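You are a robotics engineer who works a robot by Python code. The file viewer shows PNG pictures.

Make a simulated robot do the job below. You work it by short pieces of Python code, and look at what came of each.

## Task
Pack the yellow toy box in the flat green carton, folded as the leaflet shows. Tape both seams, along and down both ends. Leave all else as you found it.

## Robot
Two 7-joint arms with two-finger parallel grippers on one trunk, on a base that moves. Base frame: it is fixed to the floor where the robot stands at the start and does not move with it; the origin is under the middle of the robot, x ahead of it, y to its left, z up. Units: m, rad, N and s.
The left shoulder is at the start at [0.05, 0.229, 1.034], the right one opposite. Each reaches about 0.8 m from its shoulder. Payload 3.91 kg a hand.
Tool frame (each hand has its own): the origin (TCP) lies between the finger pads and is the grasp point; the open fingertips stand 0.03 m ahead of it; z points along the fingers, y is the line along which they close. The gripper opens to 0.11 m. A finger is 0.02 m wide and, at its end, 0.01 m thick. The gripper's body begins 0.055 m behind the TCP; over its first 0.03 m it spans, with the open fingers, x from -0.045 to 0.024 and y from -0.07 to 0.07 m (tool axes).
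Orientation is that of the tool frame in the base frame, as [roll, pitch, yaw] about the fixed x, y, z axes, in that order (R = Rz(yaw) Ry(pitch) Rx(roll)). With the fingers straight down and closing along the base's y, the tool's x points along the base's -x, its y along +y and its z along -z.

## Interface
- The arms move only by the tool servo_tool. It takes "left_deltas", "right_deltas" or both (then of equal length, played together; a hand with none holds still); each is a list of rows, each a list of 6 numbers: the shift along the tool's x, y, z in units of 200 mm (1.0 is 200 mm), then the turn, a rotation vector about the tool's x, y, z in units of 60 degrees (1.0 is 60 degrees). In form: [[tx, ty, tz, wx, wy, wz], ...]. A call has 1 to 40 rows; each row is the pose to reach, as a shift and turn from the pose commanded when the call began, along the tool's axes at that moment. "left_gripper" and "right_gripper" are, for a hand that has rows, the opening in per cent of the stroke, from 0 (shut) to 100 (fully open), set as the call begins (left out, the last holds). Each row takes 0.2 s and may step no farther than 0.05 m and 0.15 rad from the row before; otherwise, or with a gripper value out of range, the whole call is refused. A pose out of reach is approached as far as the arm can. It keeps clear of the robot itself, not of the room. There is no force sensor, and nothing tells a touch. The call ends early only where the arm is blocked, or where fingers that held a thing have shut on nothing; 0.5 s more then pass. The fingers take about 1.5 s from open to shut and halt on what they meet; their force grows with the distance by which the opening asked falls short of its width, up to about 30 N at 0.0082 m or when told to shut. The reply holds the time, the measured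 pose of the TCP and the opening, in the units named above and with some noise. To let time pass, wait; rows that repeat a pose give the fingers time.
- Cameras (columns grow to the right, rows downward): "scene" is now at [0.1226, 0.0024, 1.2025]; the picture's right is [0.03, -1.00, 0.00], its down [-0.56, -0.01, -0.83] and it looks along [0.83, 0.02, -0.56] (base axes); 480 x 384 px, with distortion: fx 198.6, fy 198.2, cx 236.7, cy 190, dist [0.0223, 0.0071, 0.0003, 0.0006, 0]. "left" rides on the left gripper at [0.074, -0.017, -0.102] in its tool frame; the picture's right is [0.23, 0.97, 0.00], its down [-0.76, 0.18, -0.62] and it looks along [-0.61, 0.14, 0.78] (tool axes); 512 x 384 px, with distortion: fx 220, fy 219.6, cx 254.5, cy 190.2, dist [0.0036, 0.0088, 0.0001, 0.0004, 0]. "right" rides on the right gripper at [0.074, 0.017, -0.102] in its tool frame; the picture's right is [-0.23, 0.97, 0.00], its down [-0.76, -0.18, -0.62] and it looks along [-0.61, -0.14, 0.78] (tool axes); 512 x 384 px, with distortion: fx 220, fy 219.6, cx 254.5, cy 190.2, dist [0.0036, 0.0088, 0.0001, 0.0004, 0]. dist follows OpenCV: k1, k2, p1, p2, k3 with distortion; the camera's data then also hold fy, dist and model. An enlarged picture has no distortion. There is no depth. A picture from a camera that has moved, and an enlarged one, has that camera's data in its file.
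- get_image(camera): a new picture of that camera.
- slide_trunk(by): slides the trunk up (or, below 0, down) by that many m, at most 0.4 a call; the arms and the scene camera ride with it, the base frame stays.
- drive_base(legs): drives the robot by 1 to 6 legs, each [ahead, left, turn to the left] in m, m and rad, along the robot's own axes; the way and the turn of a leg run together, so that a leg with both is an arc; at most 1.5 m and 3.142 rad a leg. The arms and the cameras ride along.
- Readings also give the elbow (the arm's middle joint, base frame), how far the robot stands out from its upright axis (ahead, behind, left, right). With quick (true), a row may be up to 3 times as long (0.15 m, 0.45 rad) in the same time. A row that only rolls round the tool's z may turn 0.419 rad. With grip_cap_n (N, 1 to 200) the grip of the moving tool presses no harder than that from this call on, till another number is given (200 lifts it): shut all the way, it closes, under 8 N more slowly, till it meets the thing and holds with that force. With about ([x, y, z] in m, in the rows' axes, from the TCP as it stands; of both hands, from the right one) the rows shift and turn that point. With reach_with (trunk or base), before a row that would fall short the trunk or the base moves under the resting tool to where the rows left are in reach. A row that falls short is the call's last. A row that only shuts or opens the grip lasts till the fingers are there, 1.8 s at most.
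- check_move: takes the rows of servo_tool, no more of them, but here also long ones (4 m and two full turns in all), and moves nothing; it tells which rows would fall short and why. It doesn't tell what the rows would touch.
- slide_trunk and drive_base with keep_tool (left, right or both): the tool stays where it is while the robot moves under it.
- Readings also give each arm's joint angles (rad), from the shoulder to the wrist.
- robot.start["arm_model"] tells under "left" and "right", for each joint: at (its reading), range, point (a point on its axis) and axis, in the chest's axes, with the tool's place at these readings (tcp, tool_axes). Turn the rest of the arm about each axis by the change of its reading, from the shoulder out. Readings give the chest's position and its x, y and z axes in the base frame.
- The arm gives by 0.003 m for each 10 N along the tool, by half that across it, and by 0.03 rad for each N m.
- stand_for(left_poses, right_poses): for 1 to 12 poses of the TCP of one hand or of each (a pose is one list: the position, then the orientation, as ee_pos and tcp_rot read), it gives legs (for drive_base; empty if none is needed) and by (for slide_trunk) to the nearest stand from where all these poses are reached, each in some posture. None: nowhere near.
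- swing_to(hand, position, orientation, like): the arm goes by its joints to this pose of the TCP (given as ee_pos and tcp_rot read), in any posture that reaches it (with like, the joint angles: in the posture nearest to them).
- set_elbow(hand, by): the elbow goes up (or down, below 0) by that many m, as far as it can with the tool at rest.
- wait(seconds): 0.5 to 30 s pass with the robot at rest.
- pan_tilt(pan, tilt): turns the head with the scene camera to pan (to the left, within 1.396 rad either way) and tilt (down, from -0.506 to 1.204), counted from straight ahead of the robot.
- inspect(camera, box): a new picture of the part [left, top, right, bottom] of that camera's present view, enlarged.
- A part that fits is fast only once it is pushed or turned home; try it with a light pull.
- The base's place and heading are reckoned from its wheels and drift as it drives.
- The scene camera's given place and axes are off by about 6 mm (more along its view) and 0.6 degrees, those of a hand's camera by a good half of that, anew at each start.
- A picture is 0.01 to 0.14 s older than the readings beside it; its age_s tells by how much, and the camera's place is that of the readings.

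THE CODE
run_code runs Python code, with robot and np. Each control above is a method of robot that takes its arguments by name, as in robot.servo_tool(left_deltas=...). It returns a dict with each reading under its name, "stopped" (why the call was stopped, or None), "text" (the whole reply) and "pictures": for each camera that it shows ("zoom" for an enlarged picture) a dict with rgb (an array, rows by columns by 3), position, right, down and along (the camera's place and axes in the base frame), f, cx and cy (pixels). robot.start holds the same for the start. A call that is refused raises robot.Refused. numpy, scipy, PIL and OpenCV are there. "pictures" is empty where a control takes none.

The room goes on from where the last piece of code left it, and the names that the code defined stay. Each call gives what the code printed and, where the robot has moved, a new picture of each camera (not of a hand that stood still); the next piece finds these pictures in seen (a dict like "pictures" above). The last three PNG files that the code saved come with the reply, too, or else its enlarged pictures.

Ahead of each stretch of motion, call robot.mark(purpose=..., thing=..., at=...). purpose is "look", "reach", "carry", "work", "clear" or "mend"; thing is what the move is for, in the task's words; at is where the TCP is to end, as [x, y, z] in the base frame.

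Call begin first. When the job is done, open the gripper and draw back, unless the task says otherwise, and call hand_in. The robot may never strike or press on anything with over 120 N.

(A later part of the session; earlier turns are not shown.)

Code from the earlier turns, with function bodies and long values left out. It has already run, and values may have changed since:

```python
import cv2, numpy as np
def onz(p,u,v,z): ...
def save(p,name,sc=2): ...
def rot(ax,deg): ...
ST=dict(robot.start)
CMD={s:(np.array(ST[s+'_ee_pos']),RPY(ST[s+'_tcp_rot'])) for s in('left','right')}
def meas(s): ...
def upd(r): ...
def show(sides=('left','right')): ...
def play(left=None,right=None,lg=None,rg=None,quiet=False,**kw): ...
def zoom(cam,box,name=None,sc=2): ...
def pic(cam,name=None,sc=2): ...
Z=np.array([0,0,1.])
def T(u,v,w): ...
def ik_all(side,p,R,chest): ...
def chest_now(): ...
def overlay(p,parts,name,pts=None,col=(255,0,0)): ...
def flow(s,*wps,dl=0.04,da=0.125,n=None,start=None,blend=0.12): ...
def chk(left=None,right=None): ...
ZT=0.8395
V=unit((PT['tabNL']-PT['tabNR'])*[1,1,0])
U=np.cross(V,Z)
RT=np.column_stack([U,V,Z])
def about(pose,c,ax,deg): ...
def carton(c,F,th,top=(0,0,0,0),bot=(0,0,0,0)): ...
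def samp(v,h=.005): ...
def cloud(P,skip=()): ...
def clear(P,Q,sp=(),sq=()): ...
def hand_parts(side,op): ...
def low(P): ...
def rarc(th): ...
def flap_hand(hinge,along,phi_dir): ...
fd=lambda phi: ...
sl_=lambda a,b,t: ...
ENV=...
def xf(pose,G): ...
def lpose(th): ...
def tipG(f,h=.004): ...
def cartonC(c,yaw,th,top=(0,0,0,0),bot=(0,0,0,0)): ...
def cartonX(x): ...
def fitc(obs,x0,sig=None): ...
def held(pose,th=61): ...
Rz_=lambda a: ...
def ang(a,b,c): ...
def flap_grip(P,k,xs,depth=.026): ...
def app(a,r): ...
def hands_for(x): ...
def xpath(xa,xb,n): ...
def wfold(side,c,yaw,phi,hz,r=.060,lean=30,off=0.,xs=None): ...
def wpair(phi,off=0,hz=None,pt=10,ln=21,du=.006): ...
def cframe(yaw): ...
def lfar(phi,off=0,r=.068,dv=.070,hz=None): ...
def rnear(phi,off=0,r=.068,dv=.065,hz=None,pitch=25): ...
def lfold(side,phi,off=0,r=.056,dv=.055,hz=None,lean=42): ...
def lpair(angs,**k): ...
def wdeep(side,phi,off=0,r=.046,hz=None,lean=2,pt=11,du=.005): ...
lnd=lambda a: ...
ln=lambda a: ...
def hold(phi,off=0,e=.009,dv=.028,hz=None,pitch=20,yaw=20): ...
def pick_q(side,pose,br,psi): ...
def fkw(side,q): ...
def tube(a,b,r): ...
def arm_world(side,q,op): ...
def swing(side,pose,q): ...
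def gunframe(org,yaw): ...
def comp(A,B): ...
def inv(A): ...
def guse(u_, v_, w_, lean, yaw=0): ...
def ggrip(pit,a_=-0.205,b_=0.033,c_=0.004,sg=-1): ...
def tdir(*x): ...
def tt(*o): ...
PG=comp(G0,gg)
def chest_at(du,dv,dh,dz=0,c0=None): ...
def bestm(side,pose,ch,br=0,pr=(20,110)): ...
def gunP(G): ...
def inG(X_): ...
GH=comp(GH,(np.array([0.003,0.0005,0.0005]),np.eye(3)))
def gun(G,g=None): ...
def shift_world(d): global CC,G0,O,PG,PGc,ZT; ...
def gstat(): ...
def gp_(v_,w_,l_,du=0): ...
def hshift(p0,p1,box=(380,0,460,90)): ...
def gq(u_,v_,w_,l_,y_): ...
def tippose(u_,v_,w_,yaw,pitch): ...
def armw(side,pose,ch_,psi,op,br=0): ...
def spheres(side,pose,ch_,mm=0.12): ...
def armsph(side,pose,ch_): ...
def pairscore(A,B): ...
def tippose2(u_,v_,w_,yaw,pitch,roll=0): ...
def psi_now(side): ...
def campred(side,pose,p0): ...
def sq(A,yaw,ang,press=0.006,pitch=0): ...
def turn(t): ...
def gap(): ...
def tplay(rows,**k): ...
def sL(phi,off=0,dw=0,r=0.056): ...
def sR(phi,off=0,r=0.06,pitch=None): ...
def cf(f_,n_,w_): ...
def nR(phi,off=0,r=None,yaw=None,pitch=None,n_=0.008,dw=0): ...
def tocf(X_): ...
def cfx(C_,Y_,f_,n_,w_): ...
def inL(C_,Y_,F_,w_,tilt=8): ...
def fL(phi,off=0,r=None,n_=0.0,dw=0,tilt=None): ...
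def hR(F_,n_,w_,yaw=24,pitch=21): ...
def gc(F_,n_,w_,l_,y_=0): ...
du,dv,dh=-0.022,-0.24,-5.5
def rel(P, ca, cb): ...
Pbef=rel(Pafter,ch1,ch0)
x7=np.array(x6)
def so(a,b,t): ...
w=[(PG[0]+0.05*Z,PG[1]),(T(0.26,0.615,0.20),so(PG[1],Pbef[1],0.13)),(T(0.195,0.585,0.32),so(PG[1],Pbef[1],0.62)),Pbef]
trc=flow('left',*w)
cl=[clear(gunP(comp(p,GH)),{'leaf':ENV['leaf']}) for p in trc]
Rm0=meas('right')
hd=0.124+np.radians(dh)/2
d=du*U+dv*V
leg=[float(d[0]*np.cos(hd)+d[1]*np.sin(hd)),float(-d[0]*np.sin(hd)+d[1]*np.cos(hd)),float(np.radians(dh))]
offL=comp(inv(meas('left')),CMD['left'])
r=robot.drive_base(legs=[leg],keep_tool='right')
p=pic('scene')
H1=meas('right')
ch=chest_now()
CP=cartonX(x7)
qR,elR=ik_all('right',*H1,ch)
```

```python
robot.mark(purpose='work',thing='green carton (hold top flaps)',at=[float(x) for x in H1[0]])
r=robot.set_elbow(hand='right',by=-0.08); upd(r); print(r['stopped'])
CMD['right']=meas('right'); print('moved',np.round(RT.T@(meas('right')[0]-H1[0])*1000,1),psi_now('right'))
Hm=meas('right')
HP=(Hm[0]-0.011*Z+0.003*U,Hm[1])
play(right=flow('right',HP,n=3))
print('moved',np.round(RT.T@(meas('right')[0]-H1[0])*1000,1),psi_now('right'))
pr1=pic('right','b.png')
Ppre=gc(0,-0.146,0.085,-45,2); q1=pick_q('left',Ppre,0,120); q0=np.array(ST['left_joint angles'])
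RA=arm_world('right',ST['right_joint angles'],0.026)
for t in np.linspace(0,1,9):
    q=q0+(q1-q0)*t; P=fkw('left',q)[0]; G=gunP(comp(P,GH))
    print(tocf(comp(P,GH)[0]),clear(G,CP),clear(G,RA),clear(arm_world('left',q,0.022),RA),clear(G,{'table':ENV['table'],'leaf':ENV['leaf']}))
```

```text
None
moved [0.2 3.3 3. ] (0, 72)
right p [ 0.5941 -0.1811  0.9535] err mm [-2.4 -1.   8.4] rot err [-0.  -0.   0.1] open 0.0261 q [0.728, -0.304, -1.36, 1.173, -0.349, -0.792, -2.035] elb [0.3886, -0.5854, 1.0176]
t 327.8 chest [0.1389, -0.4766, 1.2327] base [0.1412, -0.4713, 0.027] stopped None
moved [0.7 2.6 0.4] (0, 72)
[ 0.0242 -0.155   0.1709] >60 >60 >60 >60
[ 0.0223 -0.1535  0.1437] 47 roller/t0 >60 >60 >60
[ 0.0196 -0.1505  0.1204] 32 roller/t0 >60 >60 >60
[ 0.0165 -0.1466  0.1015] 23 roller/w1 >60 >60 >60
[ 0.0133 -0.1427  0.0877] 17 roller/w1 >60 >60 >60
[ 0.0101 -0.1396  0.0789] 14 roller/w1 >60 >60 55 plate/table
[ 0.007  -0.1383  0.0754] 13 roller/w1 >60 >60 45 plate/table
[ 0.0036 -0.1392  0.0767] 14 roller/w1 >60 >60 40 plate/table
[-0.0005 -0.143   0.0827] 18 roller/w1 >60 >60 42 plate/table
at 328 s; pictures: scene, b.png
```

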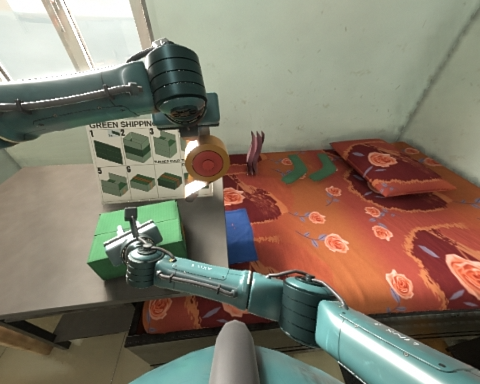

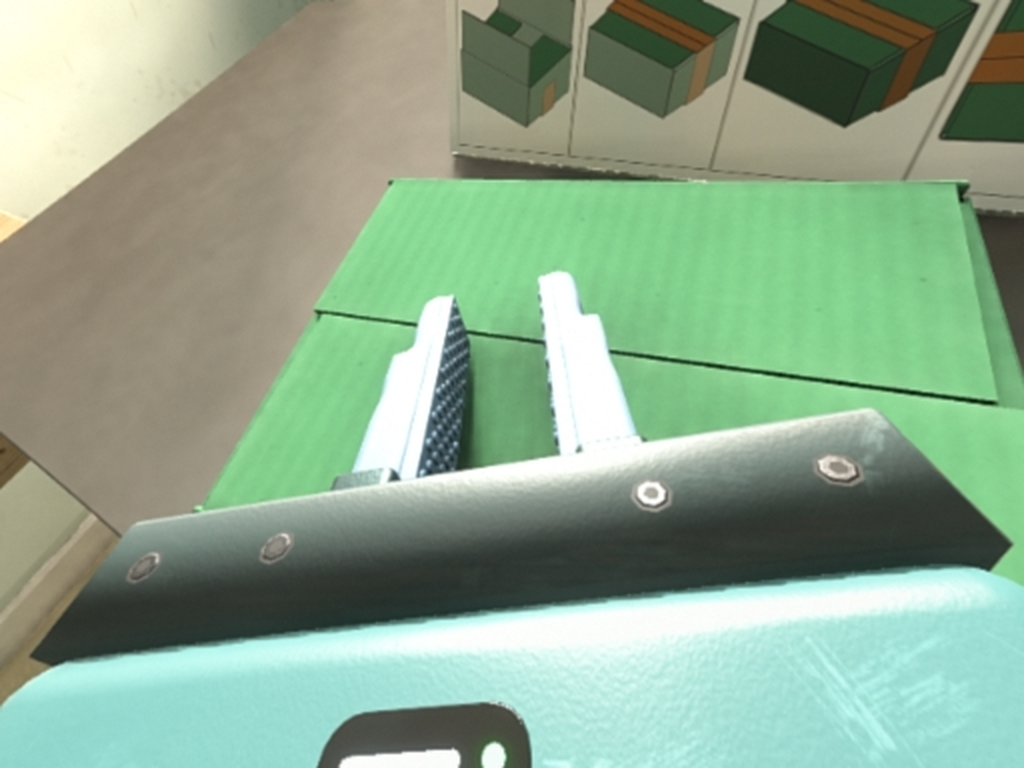

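```python
Ppre=gc(0,-0.151,0.085,-45,2); q1=pick_q('left',Ppre,0,120); print(np.round(q1,2))
robot.mark(purpose='carry',thing='tape gun',at=[float(x) for x in Ppre[0]])
swing('left',Ppre,q1); show(['right']); print(psi_now('left'),psi_now('right')); gstat()
print(tocf(comp(meas('left'),GH)[0]))
p=pic('scene'); overlay(p,{**gun(comp(meas('left'),GH))},'a.png')
p=zoom('scene',[130,180,250,276]); overlay(p,{**gun(comp(meas('left'),GH)),**{k:CP[k] for k in ('w1','w2')}},'b.png')
p=pic('right'); overlay(p,{**gun(comp(meas('left'),GH)),**{k:CP[k] for k in ('w1','w2','w3')}},'c.png')
```

```text
[ 1.54 -0.3  -1.96  1.02  0.77 -1.84 -1.93]
left p [ 0.6994 -0.4939  1.0402] err mm [-0.2 -1.2 -1.1] rot err [-0.3 -0.4  0.2] open 0.0217 q [1.51, -0.3, -1.929, 1.012, 0.719, -1.852, -1.937] elb [0.4755, -0.3454, 1.2077]
t 330.0 chest [0.1398, -0.4768, 1.235] base [0.1412, -0.4713, 0.027] stopped None
right p [ 0.5943 -0.1809  0.9535] err mm [-2.2 -0.8  8.4] rot err [-0.  -0.   0.2] open 0.0261 q [0.724, -0.305, -1.361, 1.162, -0.358, -0.784, -2.028] elb [0.3893, -0.5858, 1.0217]
t 330.0 chest [0.1398, -0.4768, 1.235] base [0.1412, -0.4713, 0.027] stopped None
(0, 117) (0, 72)
roller meas [0.1746 0.0975 0.0805] d mm [-0.2 -2.  -2.2] tcp d [-0.3 -1.2 -1.1] rot [-0.35 -0.34  0.21] open 0.0217 | R [0.13   0.2566 0.1142]
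[-0.001  -0.1498  0.0805]
at 330 s; pictures: scene, left, a.png, b.png, c.png
```

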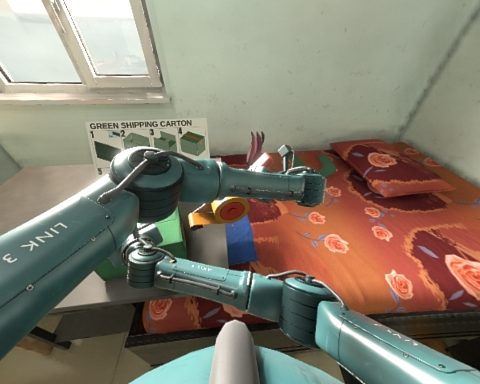

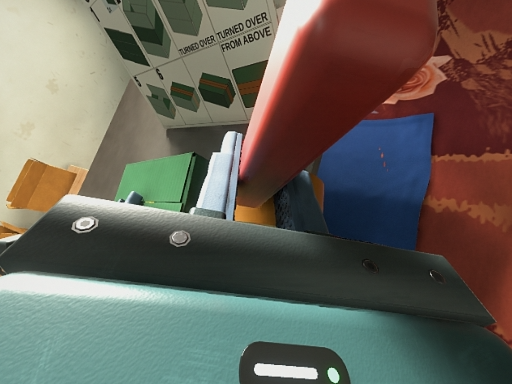

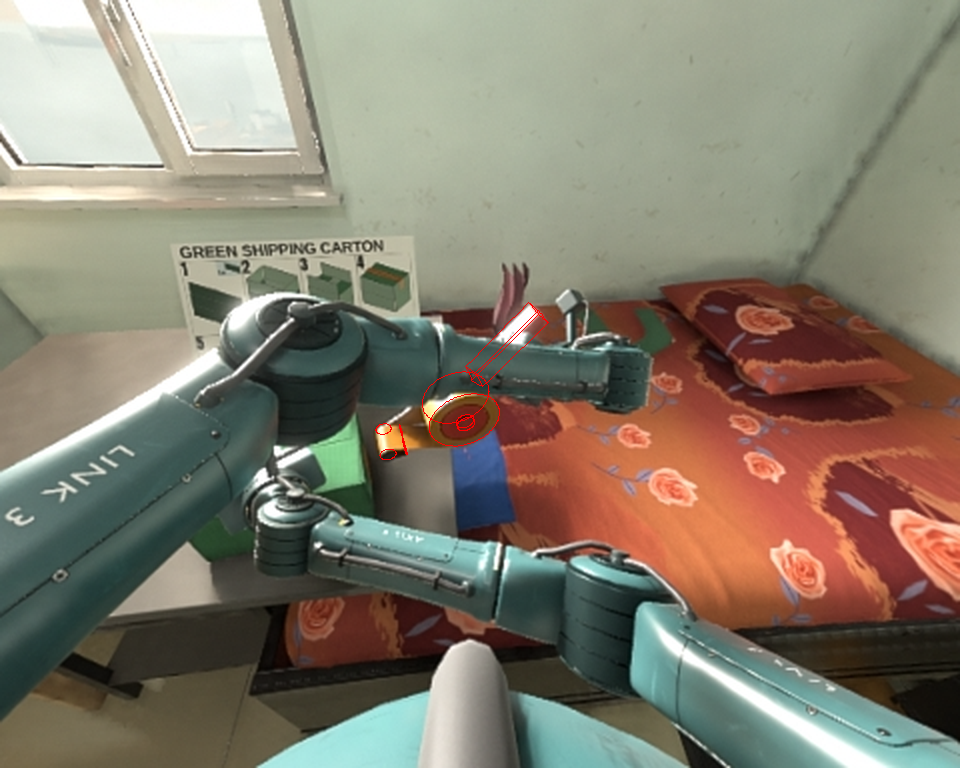

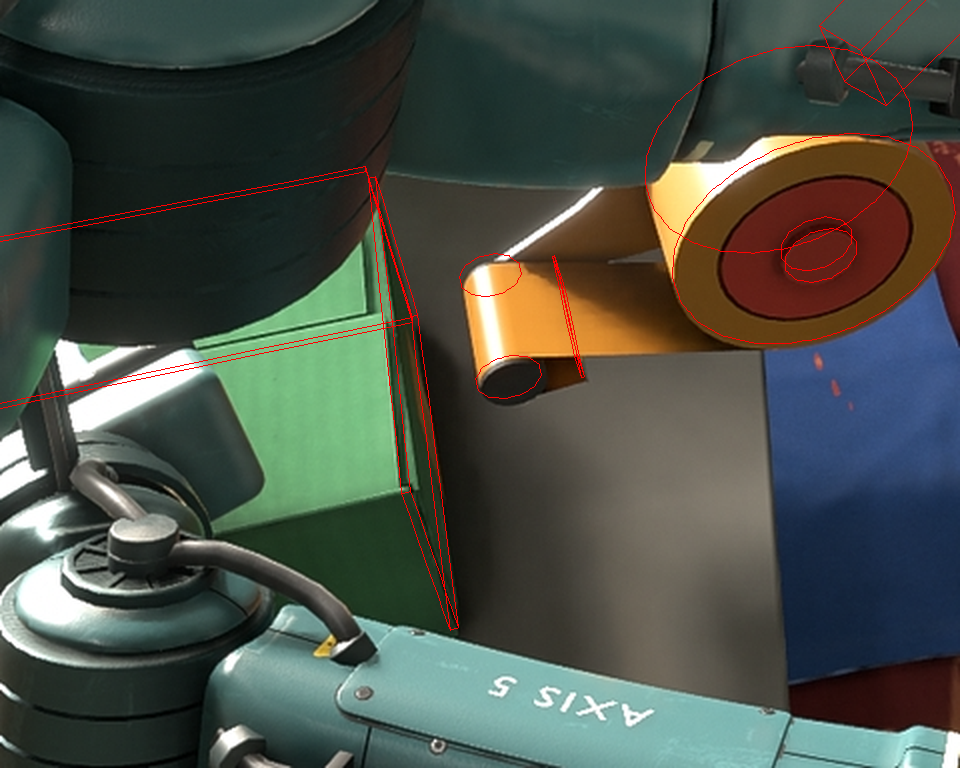

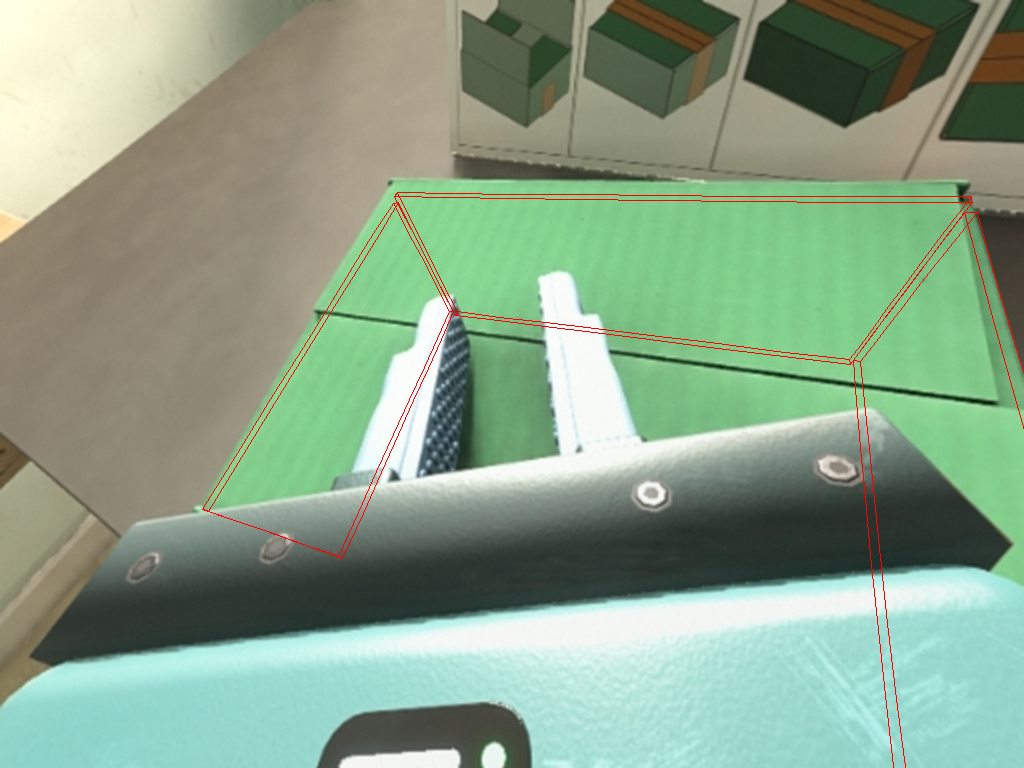

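```python
pz=zoom('scene',[130,180,250,276])
print('seam',tocf(onz(p,318,312,ZT+0.095)),tocf(onz(p,997,402,ZT+0.095)),tocf(onz(pz,368,314,ZT+0.095)),tocf(onz(pz,388,312,ZT+0.095)))
Pc=gc(0.001,-0.1232,0.044,-47,2.2)
tl=flow('left',gc(0.001,-0.137,0.047,-47,2.2),Pc,dl=0.015)
HP2=(HP[0]-0.003*Z+0.001*U,HP[1])
if chk(left=tl):
    robot.mark(purpose='work',thing='tape on top seam (right end)',at=[float(x) for x in Pc[0]])
    play(left=tl,right=flow('right',HP2,n=3)); gstat(); print(tocf(comp(meas('left'),GH)[0]),psi_now('left'),psi_now('right'))
    p=zoom('scene',[150,195,230,259]); overlay(p,{**gun(comp(meas('left'),GH))},'b.png'); save(p,'a.png',2)
```

```text
seam [0.0033 0.1097 0.095 ] [ 0.0082 -0.104   0.095 ] [ 0.0036 -0.1042  0.095 ] [ 0.0027 -0.1114  0.095 ]
every row is in reach
left p [ 0.6958 -0.4717  0.994 ] err mm [ 1.1 -2.3 -0.4] rot err [-0.3 -0.4 -0.2] open 0.0217 q [1.428, -0.26, -1.99, 1.035, 0.675, -1.827, -1.895] elb [0.4772, -0.333, 1.1838]
right p [ 0.5941 -0.1807  0.9534] err mm [-3.4 -0.7 11.3] rot err [-0.  -0.   0.4] open 0.0261 q [0.726, -0.307, -1.361, 1.159, -0.356, -0.78, -2.03] elb [0.3893, -0.5858, 1.0217]
t 331.6 chest [0.1395, -0.4773, 1.235] base [0.1412, -0.4713, 0.027] stopped None
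roller meas [0.1734 0.1242 0.0402] d mm [ 2.  -3.  -1.5] tcp d [ 0.8 -2.4 -0.4] rot [-0.31 -0.33 -0.19] open 0.0217 | R [0.1298 0.2568 0.1141]
[ 0.002  -0.1233  0.0402] (0, 120) (0, 72)
at 332 s; pictures: scene, left, b.png, a.png
```

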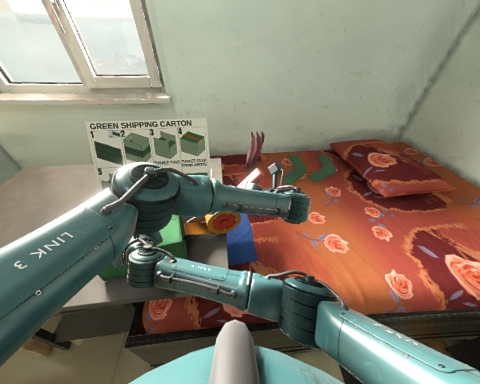

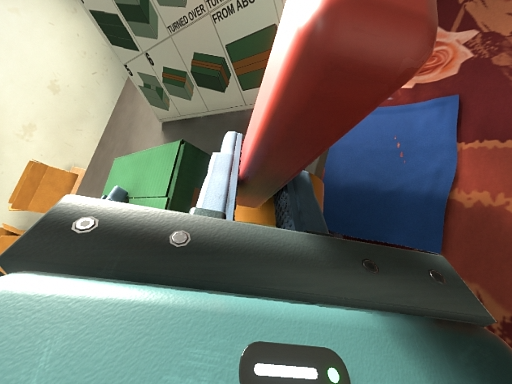

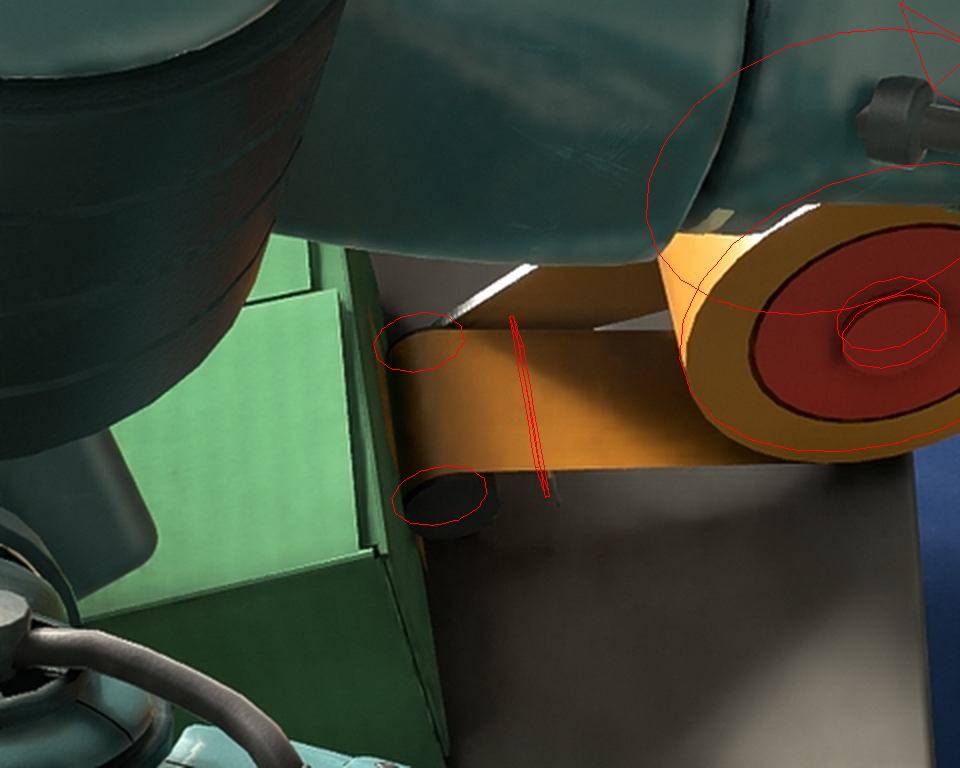

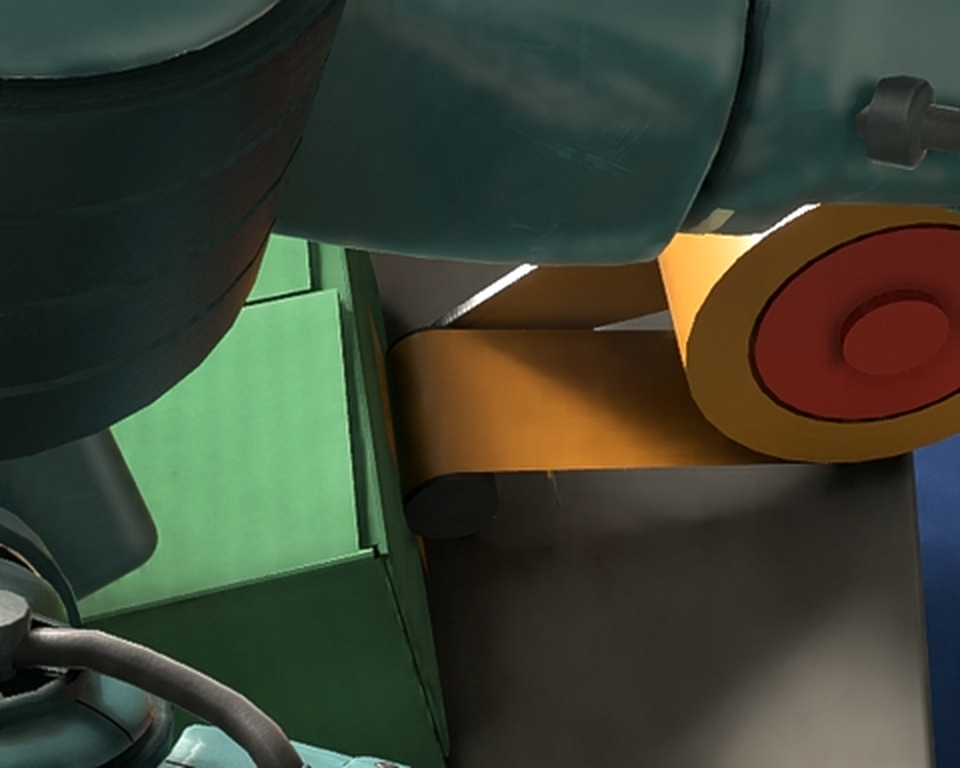

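```python
Fs=0.003
def lin(pts,ds=0.008,dl=5.0):
    out=[]
    for a,b in zip(pts[:-1],pts[1:]):
        a,b=np.array(a,float),np.array(b,float)
        k=int(max(1,np.ceil(np.linalg.norm(b[:3]-a[:3])/ds-1e-6),np.ceil(abs(b[3]-a[3])/dl-1e-6)))
        out+= [gc(*(a+(b-a)*(i+1)/k)) for i in range(k)]
    return out
pts=[(0.001,-0.1232,0.044,-47,2.2),(0.002,-0.1230,0.050,-47,2.2),(Fs,-0.1230,0.096,-44,2.2),(Fs,-0.1228,0.102,-41,2),(Fs,-0.1210,0.1075,-36,1.5),(Fs,-0.1172,0.1115,-31,1),(Fs,-0.1115,0.1115,-26,0.5),
     (Fs,-0.104,0.1075,-21,0),(Fs,-0.085,0.107,-13,0),(Fs,-0.056,0.107,-8,0),(Fs,-0.052,0.107,-8,0)]
tl=lin(pts); print(len(tl)); chk(left=tl)
RA=arm_world('right',ST['right_joint angles'],0.026); ch=chest_now()
for P in tl[5:]:
    G=gunP(comp(P,GH)); print(tocf(comp(P,GH)[0]),clear(G,RA),bestm('left',P,ch,pr=(60,135)),np.round(pick_q('left',P,0,117),2))
```

```text
21
every row is in reach
[ 0.0023 -0.1199  0.086 ] 59 roller/rail (0.18, 126) [ 1.55 -0.18 -1.92  1.19  0.74 -1.88 -1.89]
[ 0.0025 -0.1199  0.0937] 57 roller/rail (0.19, 126) [ 1.58 -0.17 -1.92  1.21  0.76 -1.89 -1.89]
[ 0.0025 -0.1197  0.0997] 55 roller/rail (0.22, 129) [ 1.63 -0.13 -1.92  1.29  0.81 -1.87 -1.83]
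[ 0.0025 -0.1179  0.1052] 53 roller/rail (0.28, 129) [ 1.72 -0.05 -1.93  1.43  0.87 -1.84 -1.74]
[ 0.0025 -0.1141  0.1092] 49 roller/rail (0.35, 132) [ 1.79  0.03 -1.93  1.56  0.93 -1.79 -1.65]
[ 0.0025 -0.1084  0.1092] 45 roller/rail (0.43, 132) [ 1.86  0.12 -1.95  1.68  0.95 -1.74 -1.56]
[ 0.0025 -0.1046  0.1072] 42 roller/rail (0.44, 129) [ 1.88  0.17 -1.96  1.74  0.96 -1.71 -1.52]
[ 0.0025 -0.1009  0.1052] 39 roller/rail (0.44, 129) [ 1.91  0.22 -1.97  1.8   0.96 -1.67 -1.48]
[ 0.0025 -0.0945  0.105 ] 35 roller/rail (0.46, 126) [ 1.94  0.27 -1.98  1.86  0.96 -1.64 -1.44]
[ 0.0025 -0.0882  0.1049] 31 roller/rail (0.48, 123) [ 1.97  0.33 -2.    1.92  0.96 -1.6  -1.4 ]
[ 0.0025 -0.0819  0.1047] 29 roller/rail (0.49, 120) [ 2.01  0.39 -2.02  1.98  0.95 -1.56 -1.37]
[ 0.0025 -0.0746  0.1047] 26 roller/rail (0.48, 120) [ 2.03  0.44 -2.04  2.02  0.94 -1.53 -1.35]
[ 0.0025 -0.0674  0.1047] 22 tape/rail (0.46, 117) [ 2.05  0.48 -2.05  2.05  0.94 -1.51 -1.34]
[ 0.0025 -0.0601  0.1047] 16 tape/rail (0.43, 111) [ 2.07  0.52 -2.07  2.09  0.93 -1.48 -1.33]
[ 0.0025 -0.0529  0.1047] 14 tape/rail (0.4, 105) [ 2.1   0.56 -2.1   2.12  0.92 -1.46 -1.32]
[ 0.0025 -0.0489  0.1047] 14 tape/rail (0.39, 105) [ 2.1   0.58 -2.1   2.13  0.91 -1.45 -1.32]
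at 332 s; pictures: scene
```

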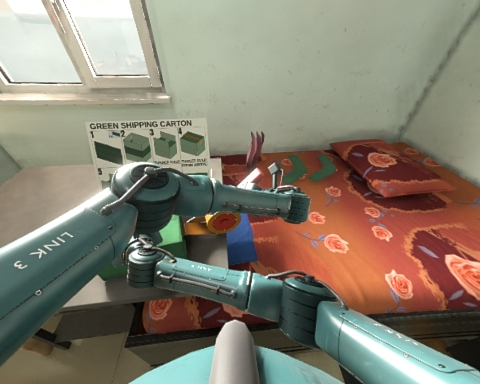

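```python
robot.mark(purpose='work',thing='tape on top seam',at=[float(x) for x in tl[-1][0]])
play(left=tl[:7]); gstat(); print(tocf(comp(meas('left'),GH)[0]),psi_now('left'),psi_now('right'))
p=zoom('scene',[150,195,230,259]); overlay(p,{**gun(comp(meas('left'),GH))},'b.png'); save(p,'a.png',2)
pic('right','c.png')
```

```text
left p [ 0.6951 -0.4651  1.0541] err mm [ 0.4 -2.3 -1.1] rot err [-0.3 -0.5  0. ] open 0.0217 q [1.55, -0.175, -1.892, 1.199, 0.714, -1.897, -1.899] elb [0.4917, -0.3088, 1.2236]
t 333.4 chest [0.1394, -0.4773, 1.235] base [0.1412, -0.4713, 0.027] stopped None
roller meas [0.1743 0.1244 0.0914] d mm [ 1.  -3.2 -2.3] tcp d [ 0.1 -2.4 -1.1] rot [-0.39 -0.44  0.03] open 0.0217 | R [0.1299 0.2568 0.1141]
[ 0.003  -0.1232  0.0914] (0, 114) (0, 72)
at 333 s; pictures: scene, left, b.png, a.png, c.png
```

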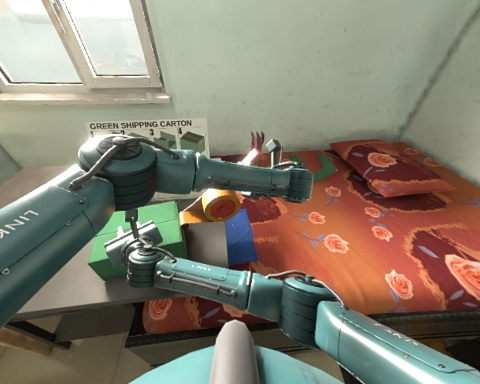

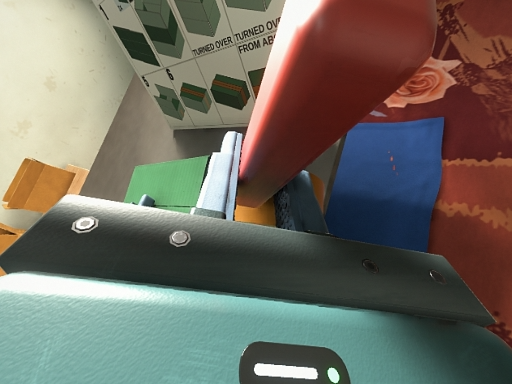

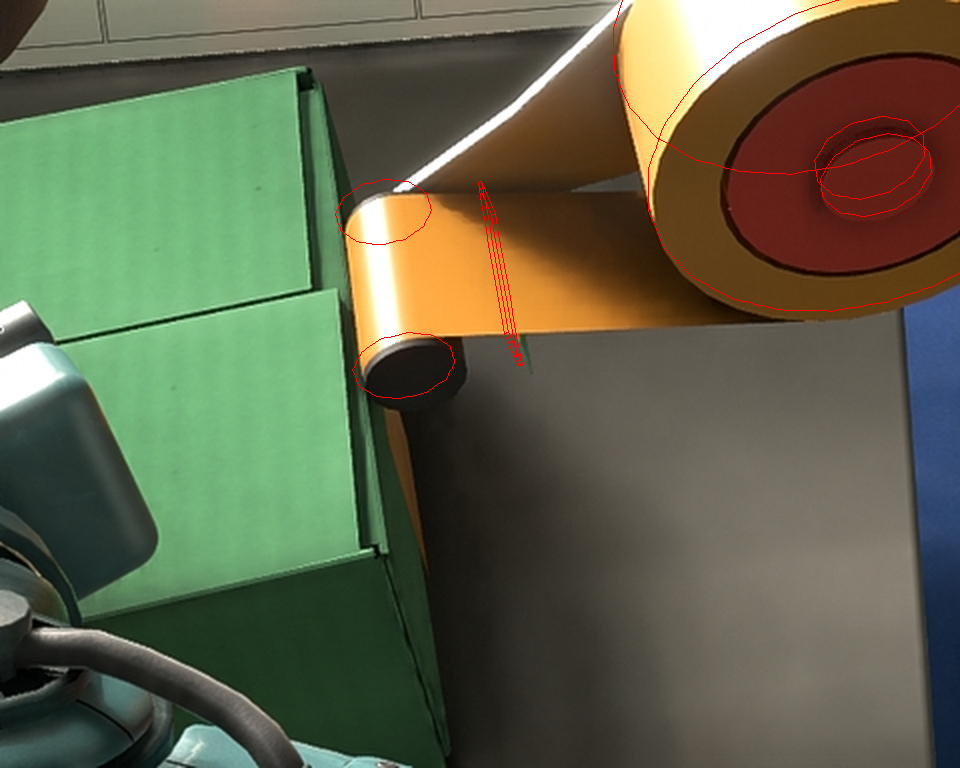

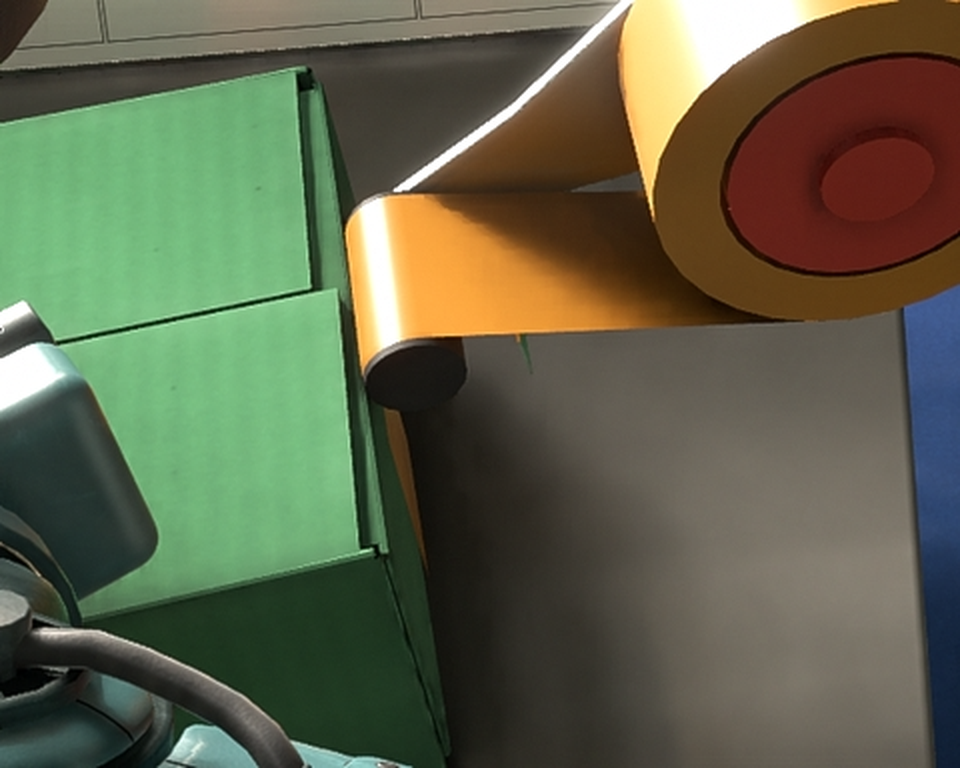

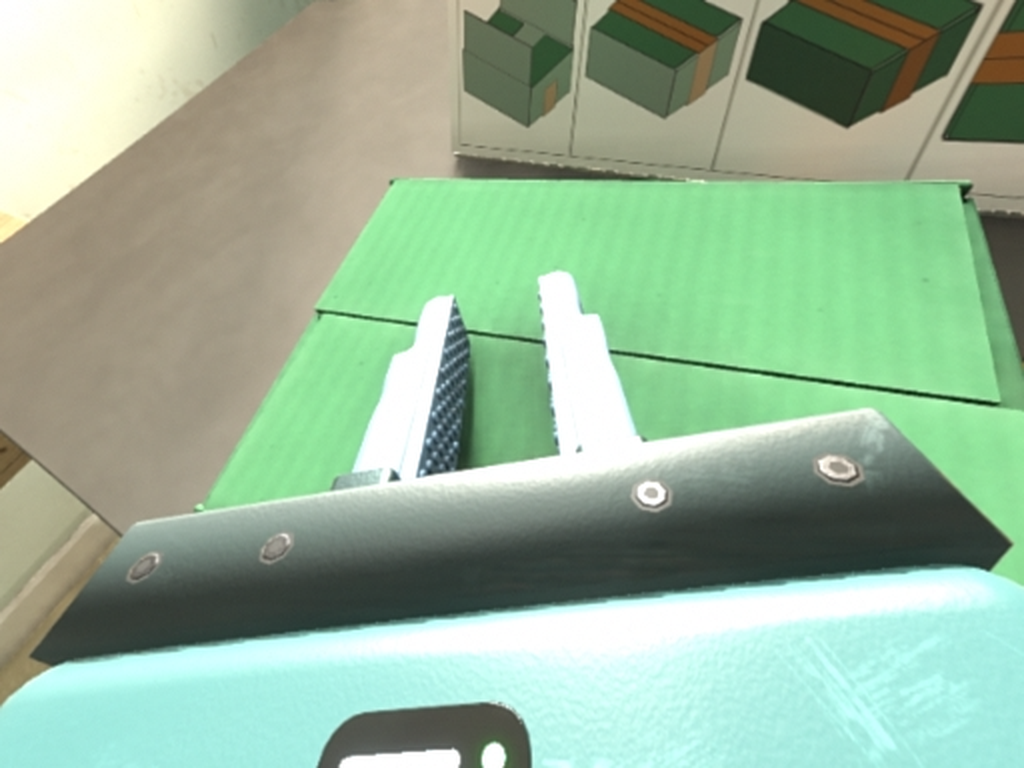

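```python
pts=[(Fs,-0.1230,0.096,-44,2.2),(Fs,-0.1222,0.102,-41,2),(Fs,-0.1203,0.1075,-36,1.5),(Fs,-0.1166,0.1115,-31,1),(Fs,-0.111,0.112,-26,0.5),
     (Fs,-0.104,0.109,-21,0),(Fs,-0.085,0.1085,-13,0),(Fs,-0.056,0.1085,-8,0),(Fs,-0.052,0.1085,-8,0)]
tl=lin(pts)
play(left=tl); gstat(); print(tocf(comp(meas('left'),GH)[0]),psi_now('left'),psi_now('right'))
p=zoom('scene',[100,185,200,265]); overlay(p,{**gun(comp(meas('left'),GH))},'b.png'); save(p,'a.png',2)
pic('right','c.png')
```

```text
left p [ 0.6402 -0.2968  1.1397] err mm [-0.7 -0.1 -1.1] rot err [ 0.2 -0.3  0.1] open 0.0217 q [1.819, 0.667, -1.778, 2.122, 0.784, -1.655, -1.503] elb [0.4293, -0.0606, 1.2899]
t 337.0 chest [0.1383, -0.4756, 1.2317] base [0.1412, -0.4713, 0.027] stopped None
roller meas [0.1623 0.1985 0.1053] d mm [ 0.1  0.8 -0.9] tcp d [-0.7  0.  -1.1] rot [ 0.22 -0.29  0.11] open 0.0217 | R [0.1299 0.2568 0.114 ]
[ 0.0027 -0.0481  0.1053] (0, 99) (0, 72)
at 337 s; pictures: scene, left, b.png, a.png, c.png
```

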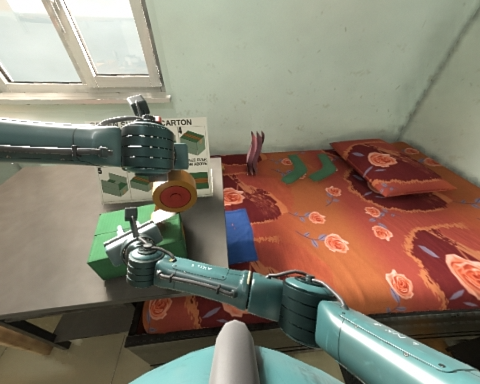

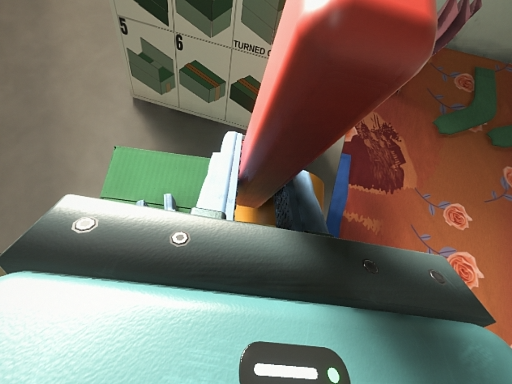

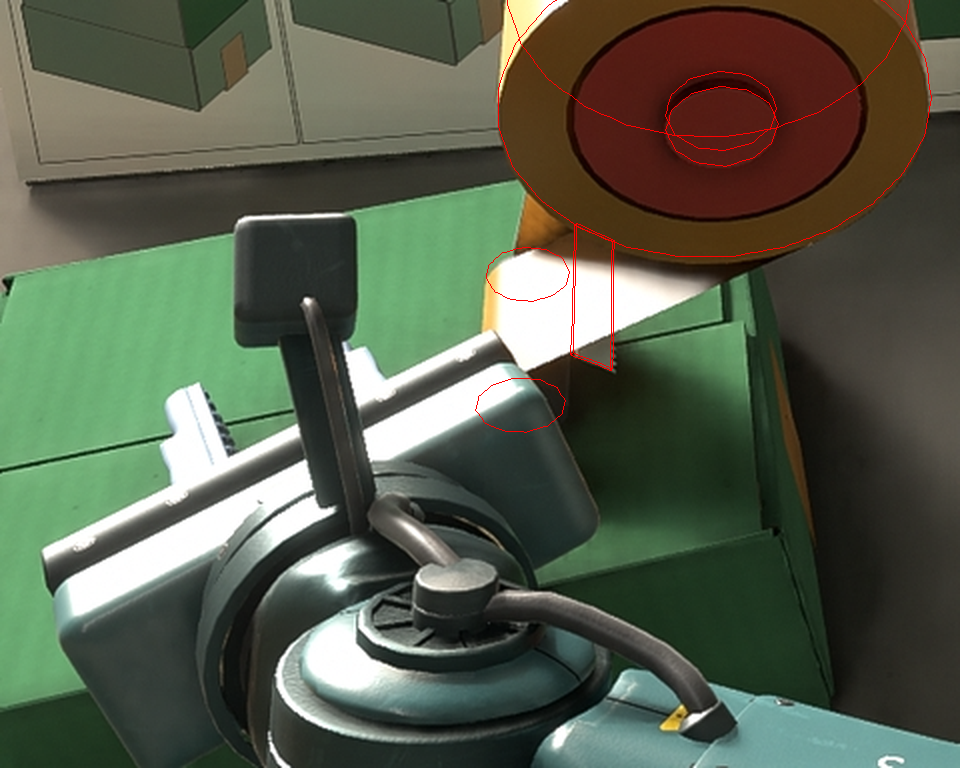

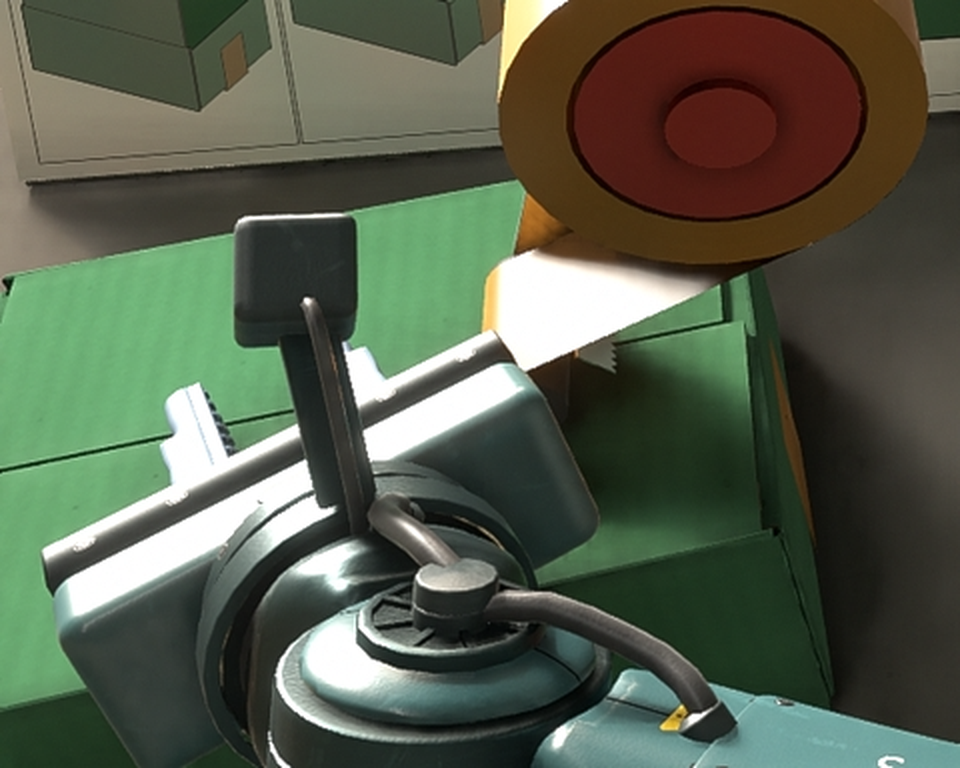

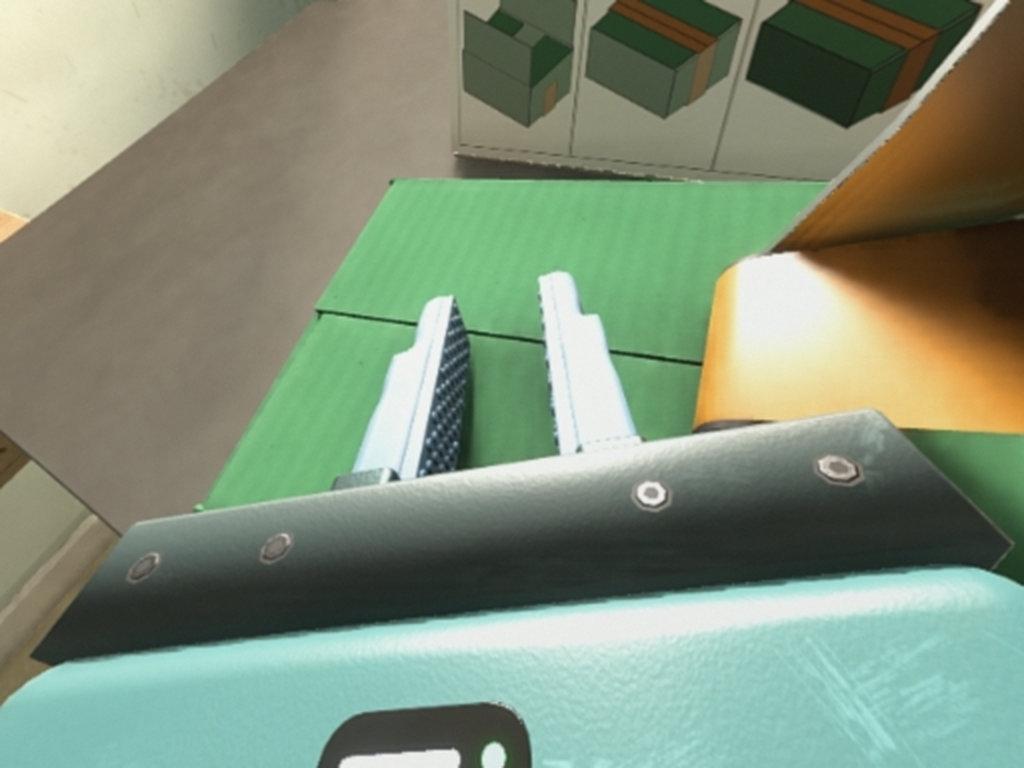

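```python
p=zoom('scene',[145,205,205,253],'a.png')
pz=zoom('right',[330,110,512,260],'b.png')
pl=zoom('left',[80,130,280,280],'c.png')
nW=rot(Z,11.4)@V; pW=T(*cf(0,-0.1135,0))
Q={'t':np.array([T(*cf(f,-0.1135+f*0.04,w)) for f,w in [(-0.022,0.038),(0.028,0.038),(0.028,0.089),(-0.022,0.089)]]),'b':np.array([T(*cf(f,-0.1135+f*0.04,w)) for f,w in [(-0.022,0.0),(0.028,0.0),(0.028,0.062),(-0.022,0.062)]])}
overlay(p,Q,'c.png')
```

```text
at 337 s; pictures: a.png, b.png, c.png
```

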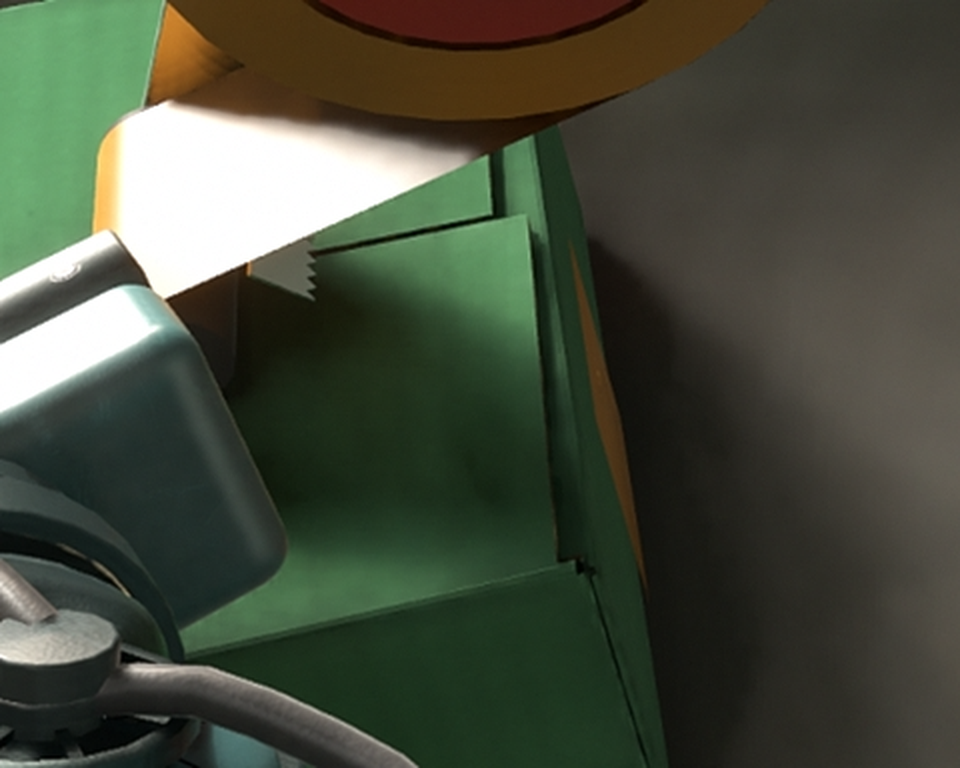

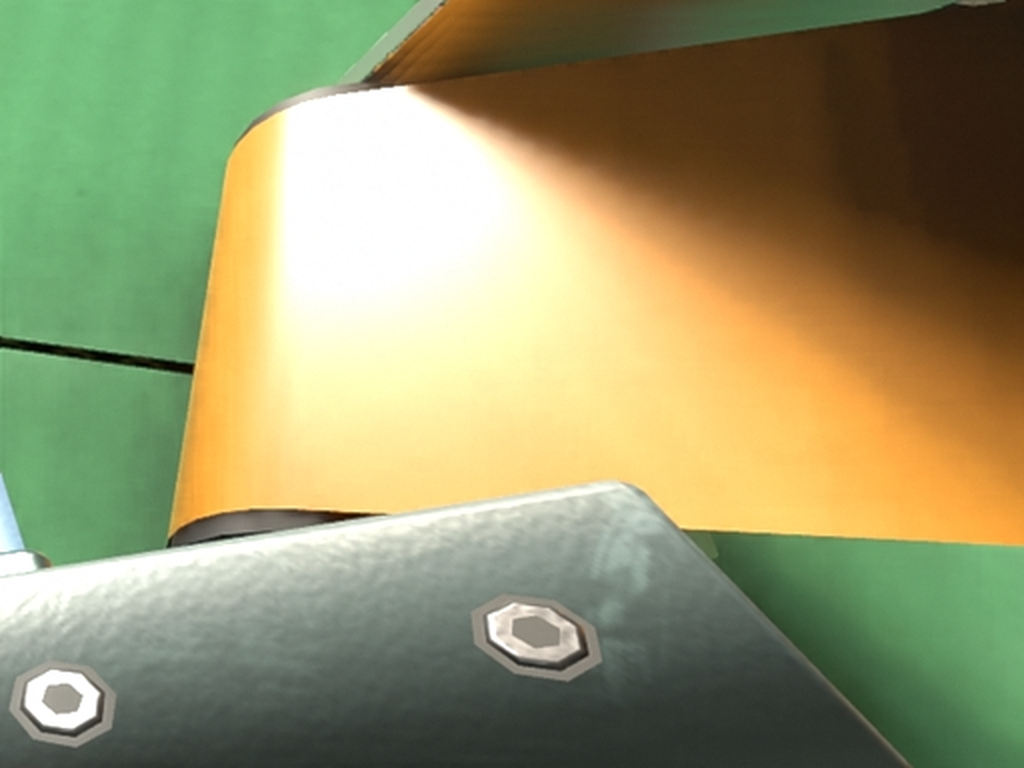

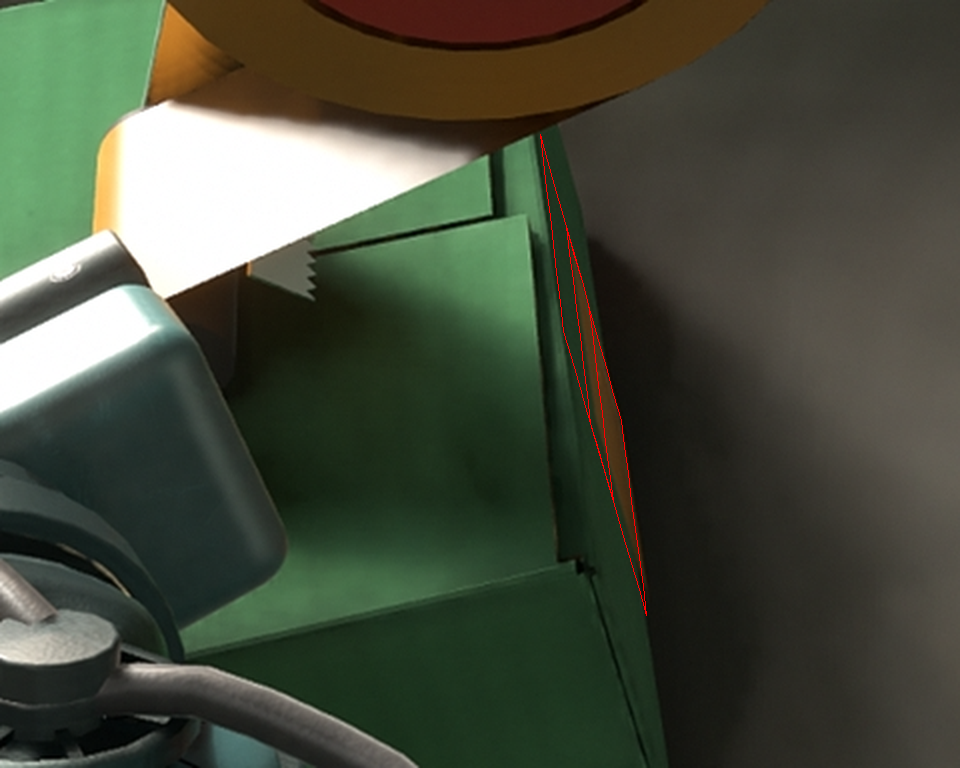

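```python
pts=[(Fs,-0.052,0.1085,-8,0),(Fs,-0.056,0.115,-9,0),(Fs,-0.10,0.117,-19,0),(Fs,-0.121,0.116,-29,1),(Fs,-0.131,0.104,-39,2),(Fs,-0.131,0.055,-46,2.2),(Fs,-0.126,0.047,-46,2.2),(Fs,-0.1190,0.046,-46,2.2)]
tl=lin(pts,ds=0.016,dl=5.5); print(len(tl))
if chk(left=tl):
    robot.mark(purpose='mend',thing='tape on top seam (right end)',at=[float(x) for x in tl[-1][0]])
    RA=arm_world('right',ST['right_joint angles'],0.026)
    print([ (ps,clear(arm_world('left',pick_q('left',tl[-1],0,ps),0.022),RA)) for ps in (81,90,99,108)])
    play(left=tl); gstat(); print(tocf(comp(meas('left'),GH)[0]),psi_now('left'),psi_now('right'))
    p=zoom('scene',[150,195,230,259]); overlay(p,{**gun(comp(meas('left'),GH))},'b.png'); save(p,'a.png',2)
    pic('right','c.png')
```

```text
14
every row is in reach
[(81, '1 fore/fore'), (90, '2 upper/wrist'), (99, '16 upper/wrist'), (108, '38 upper/wrist')]
left p [ 0.6944 -0.4662  1.0004] err mm [-0.5 -3.3  1. ] rot err [-2.1 -0.8 -0.3] open 0.0217 q [1.524, -0.241, -2.066, 1.119, 0.813, -1.782, -1.799] elb [0.4823, -0.3294, 1.2082]
t 340.1 chest [0.1391, -0.4772, 1.2319] base [0.1413, -0.4714, 0.027] stopped None
roller meas [0.1739 0.1239 0.0382] d mm [ 1.2 -7.7 -5.5] tcp d [-0.9 -3.2  1. ] rot [-2.21 -0.51 -0.35] open 0.0217 | R [0.1301 0.2567 0.114 ]
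[ 0.0024 -0.1237  0.0382] (0, 126) (0, 72)
at 340 s; pictures: scene, left, b.png, a.png, c.png
```

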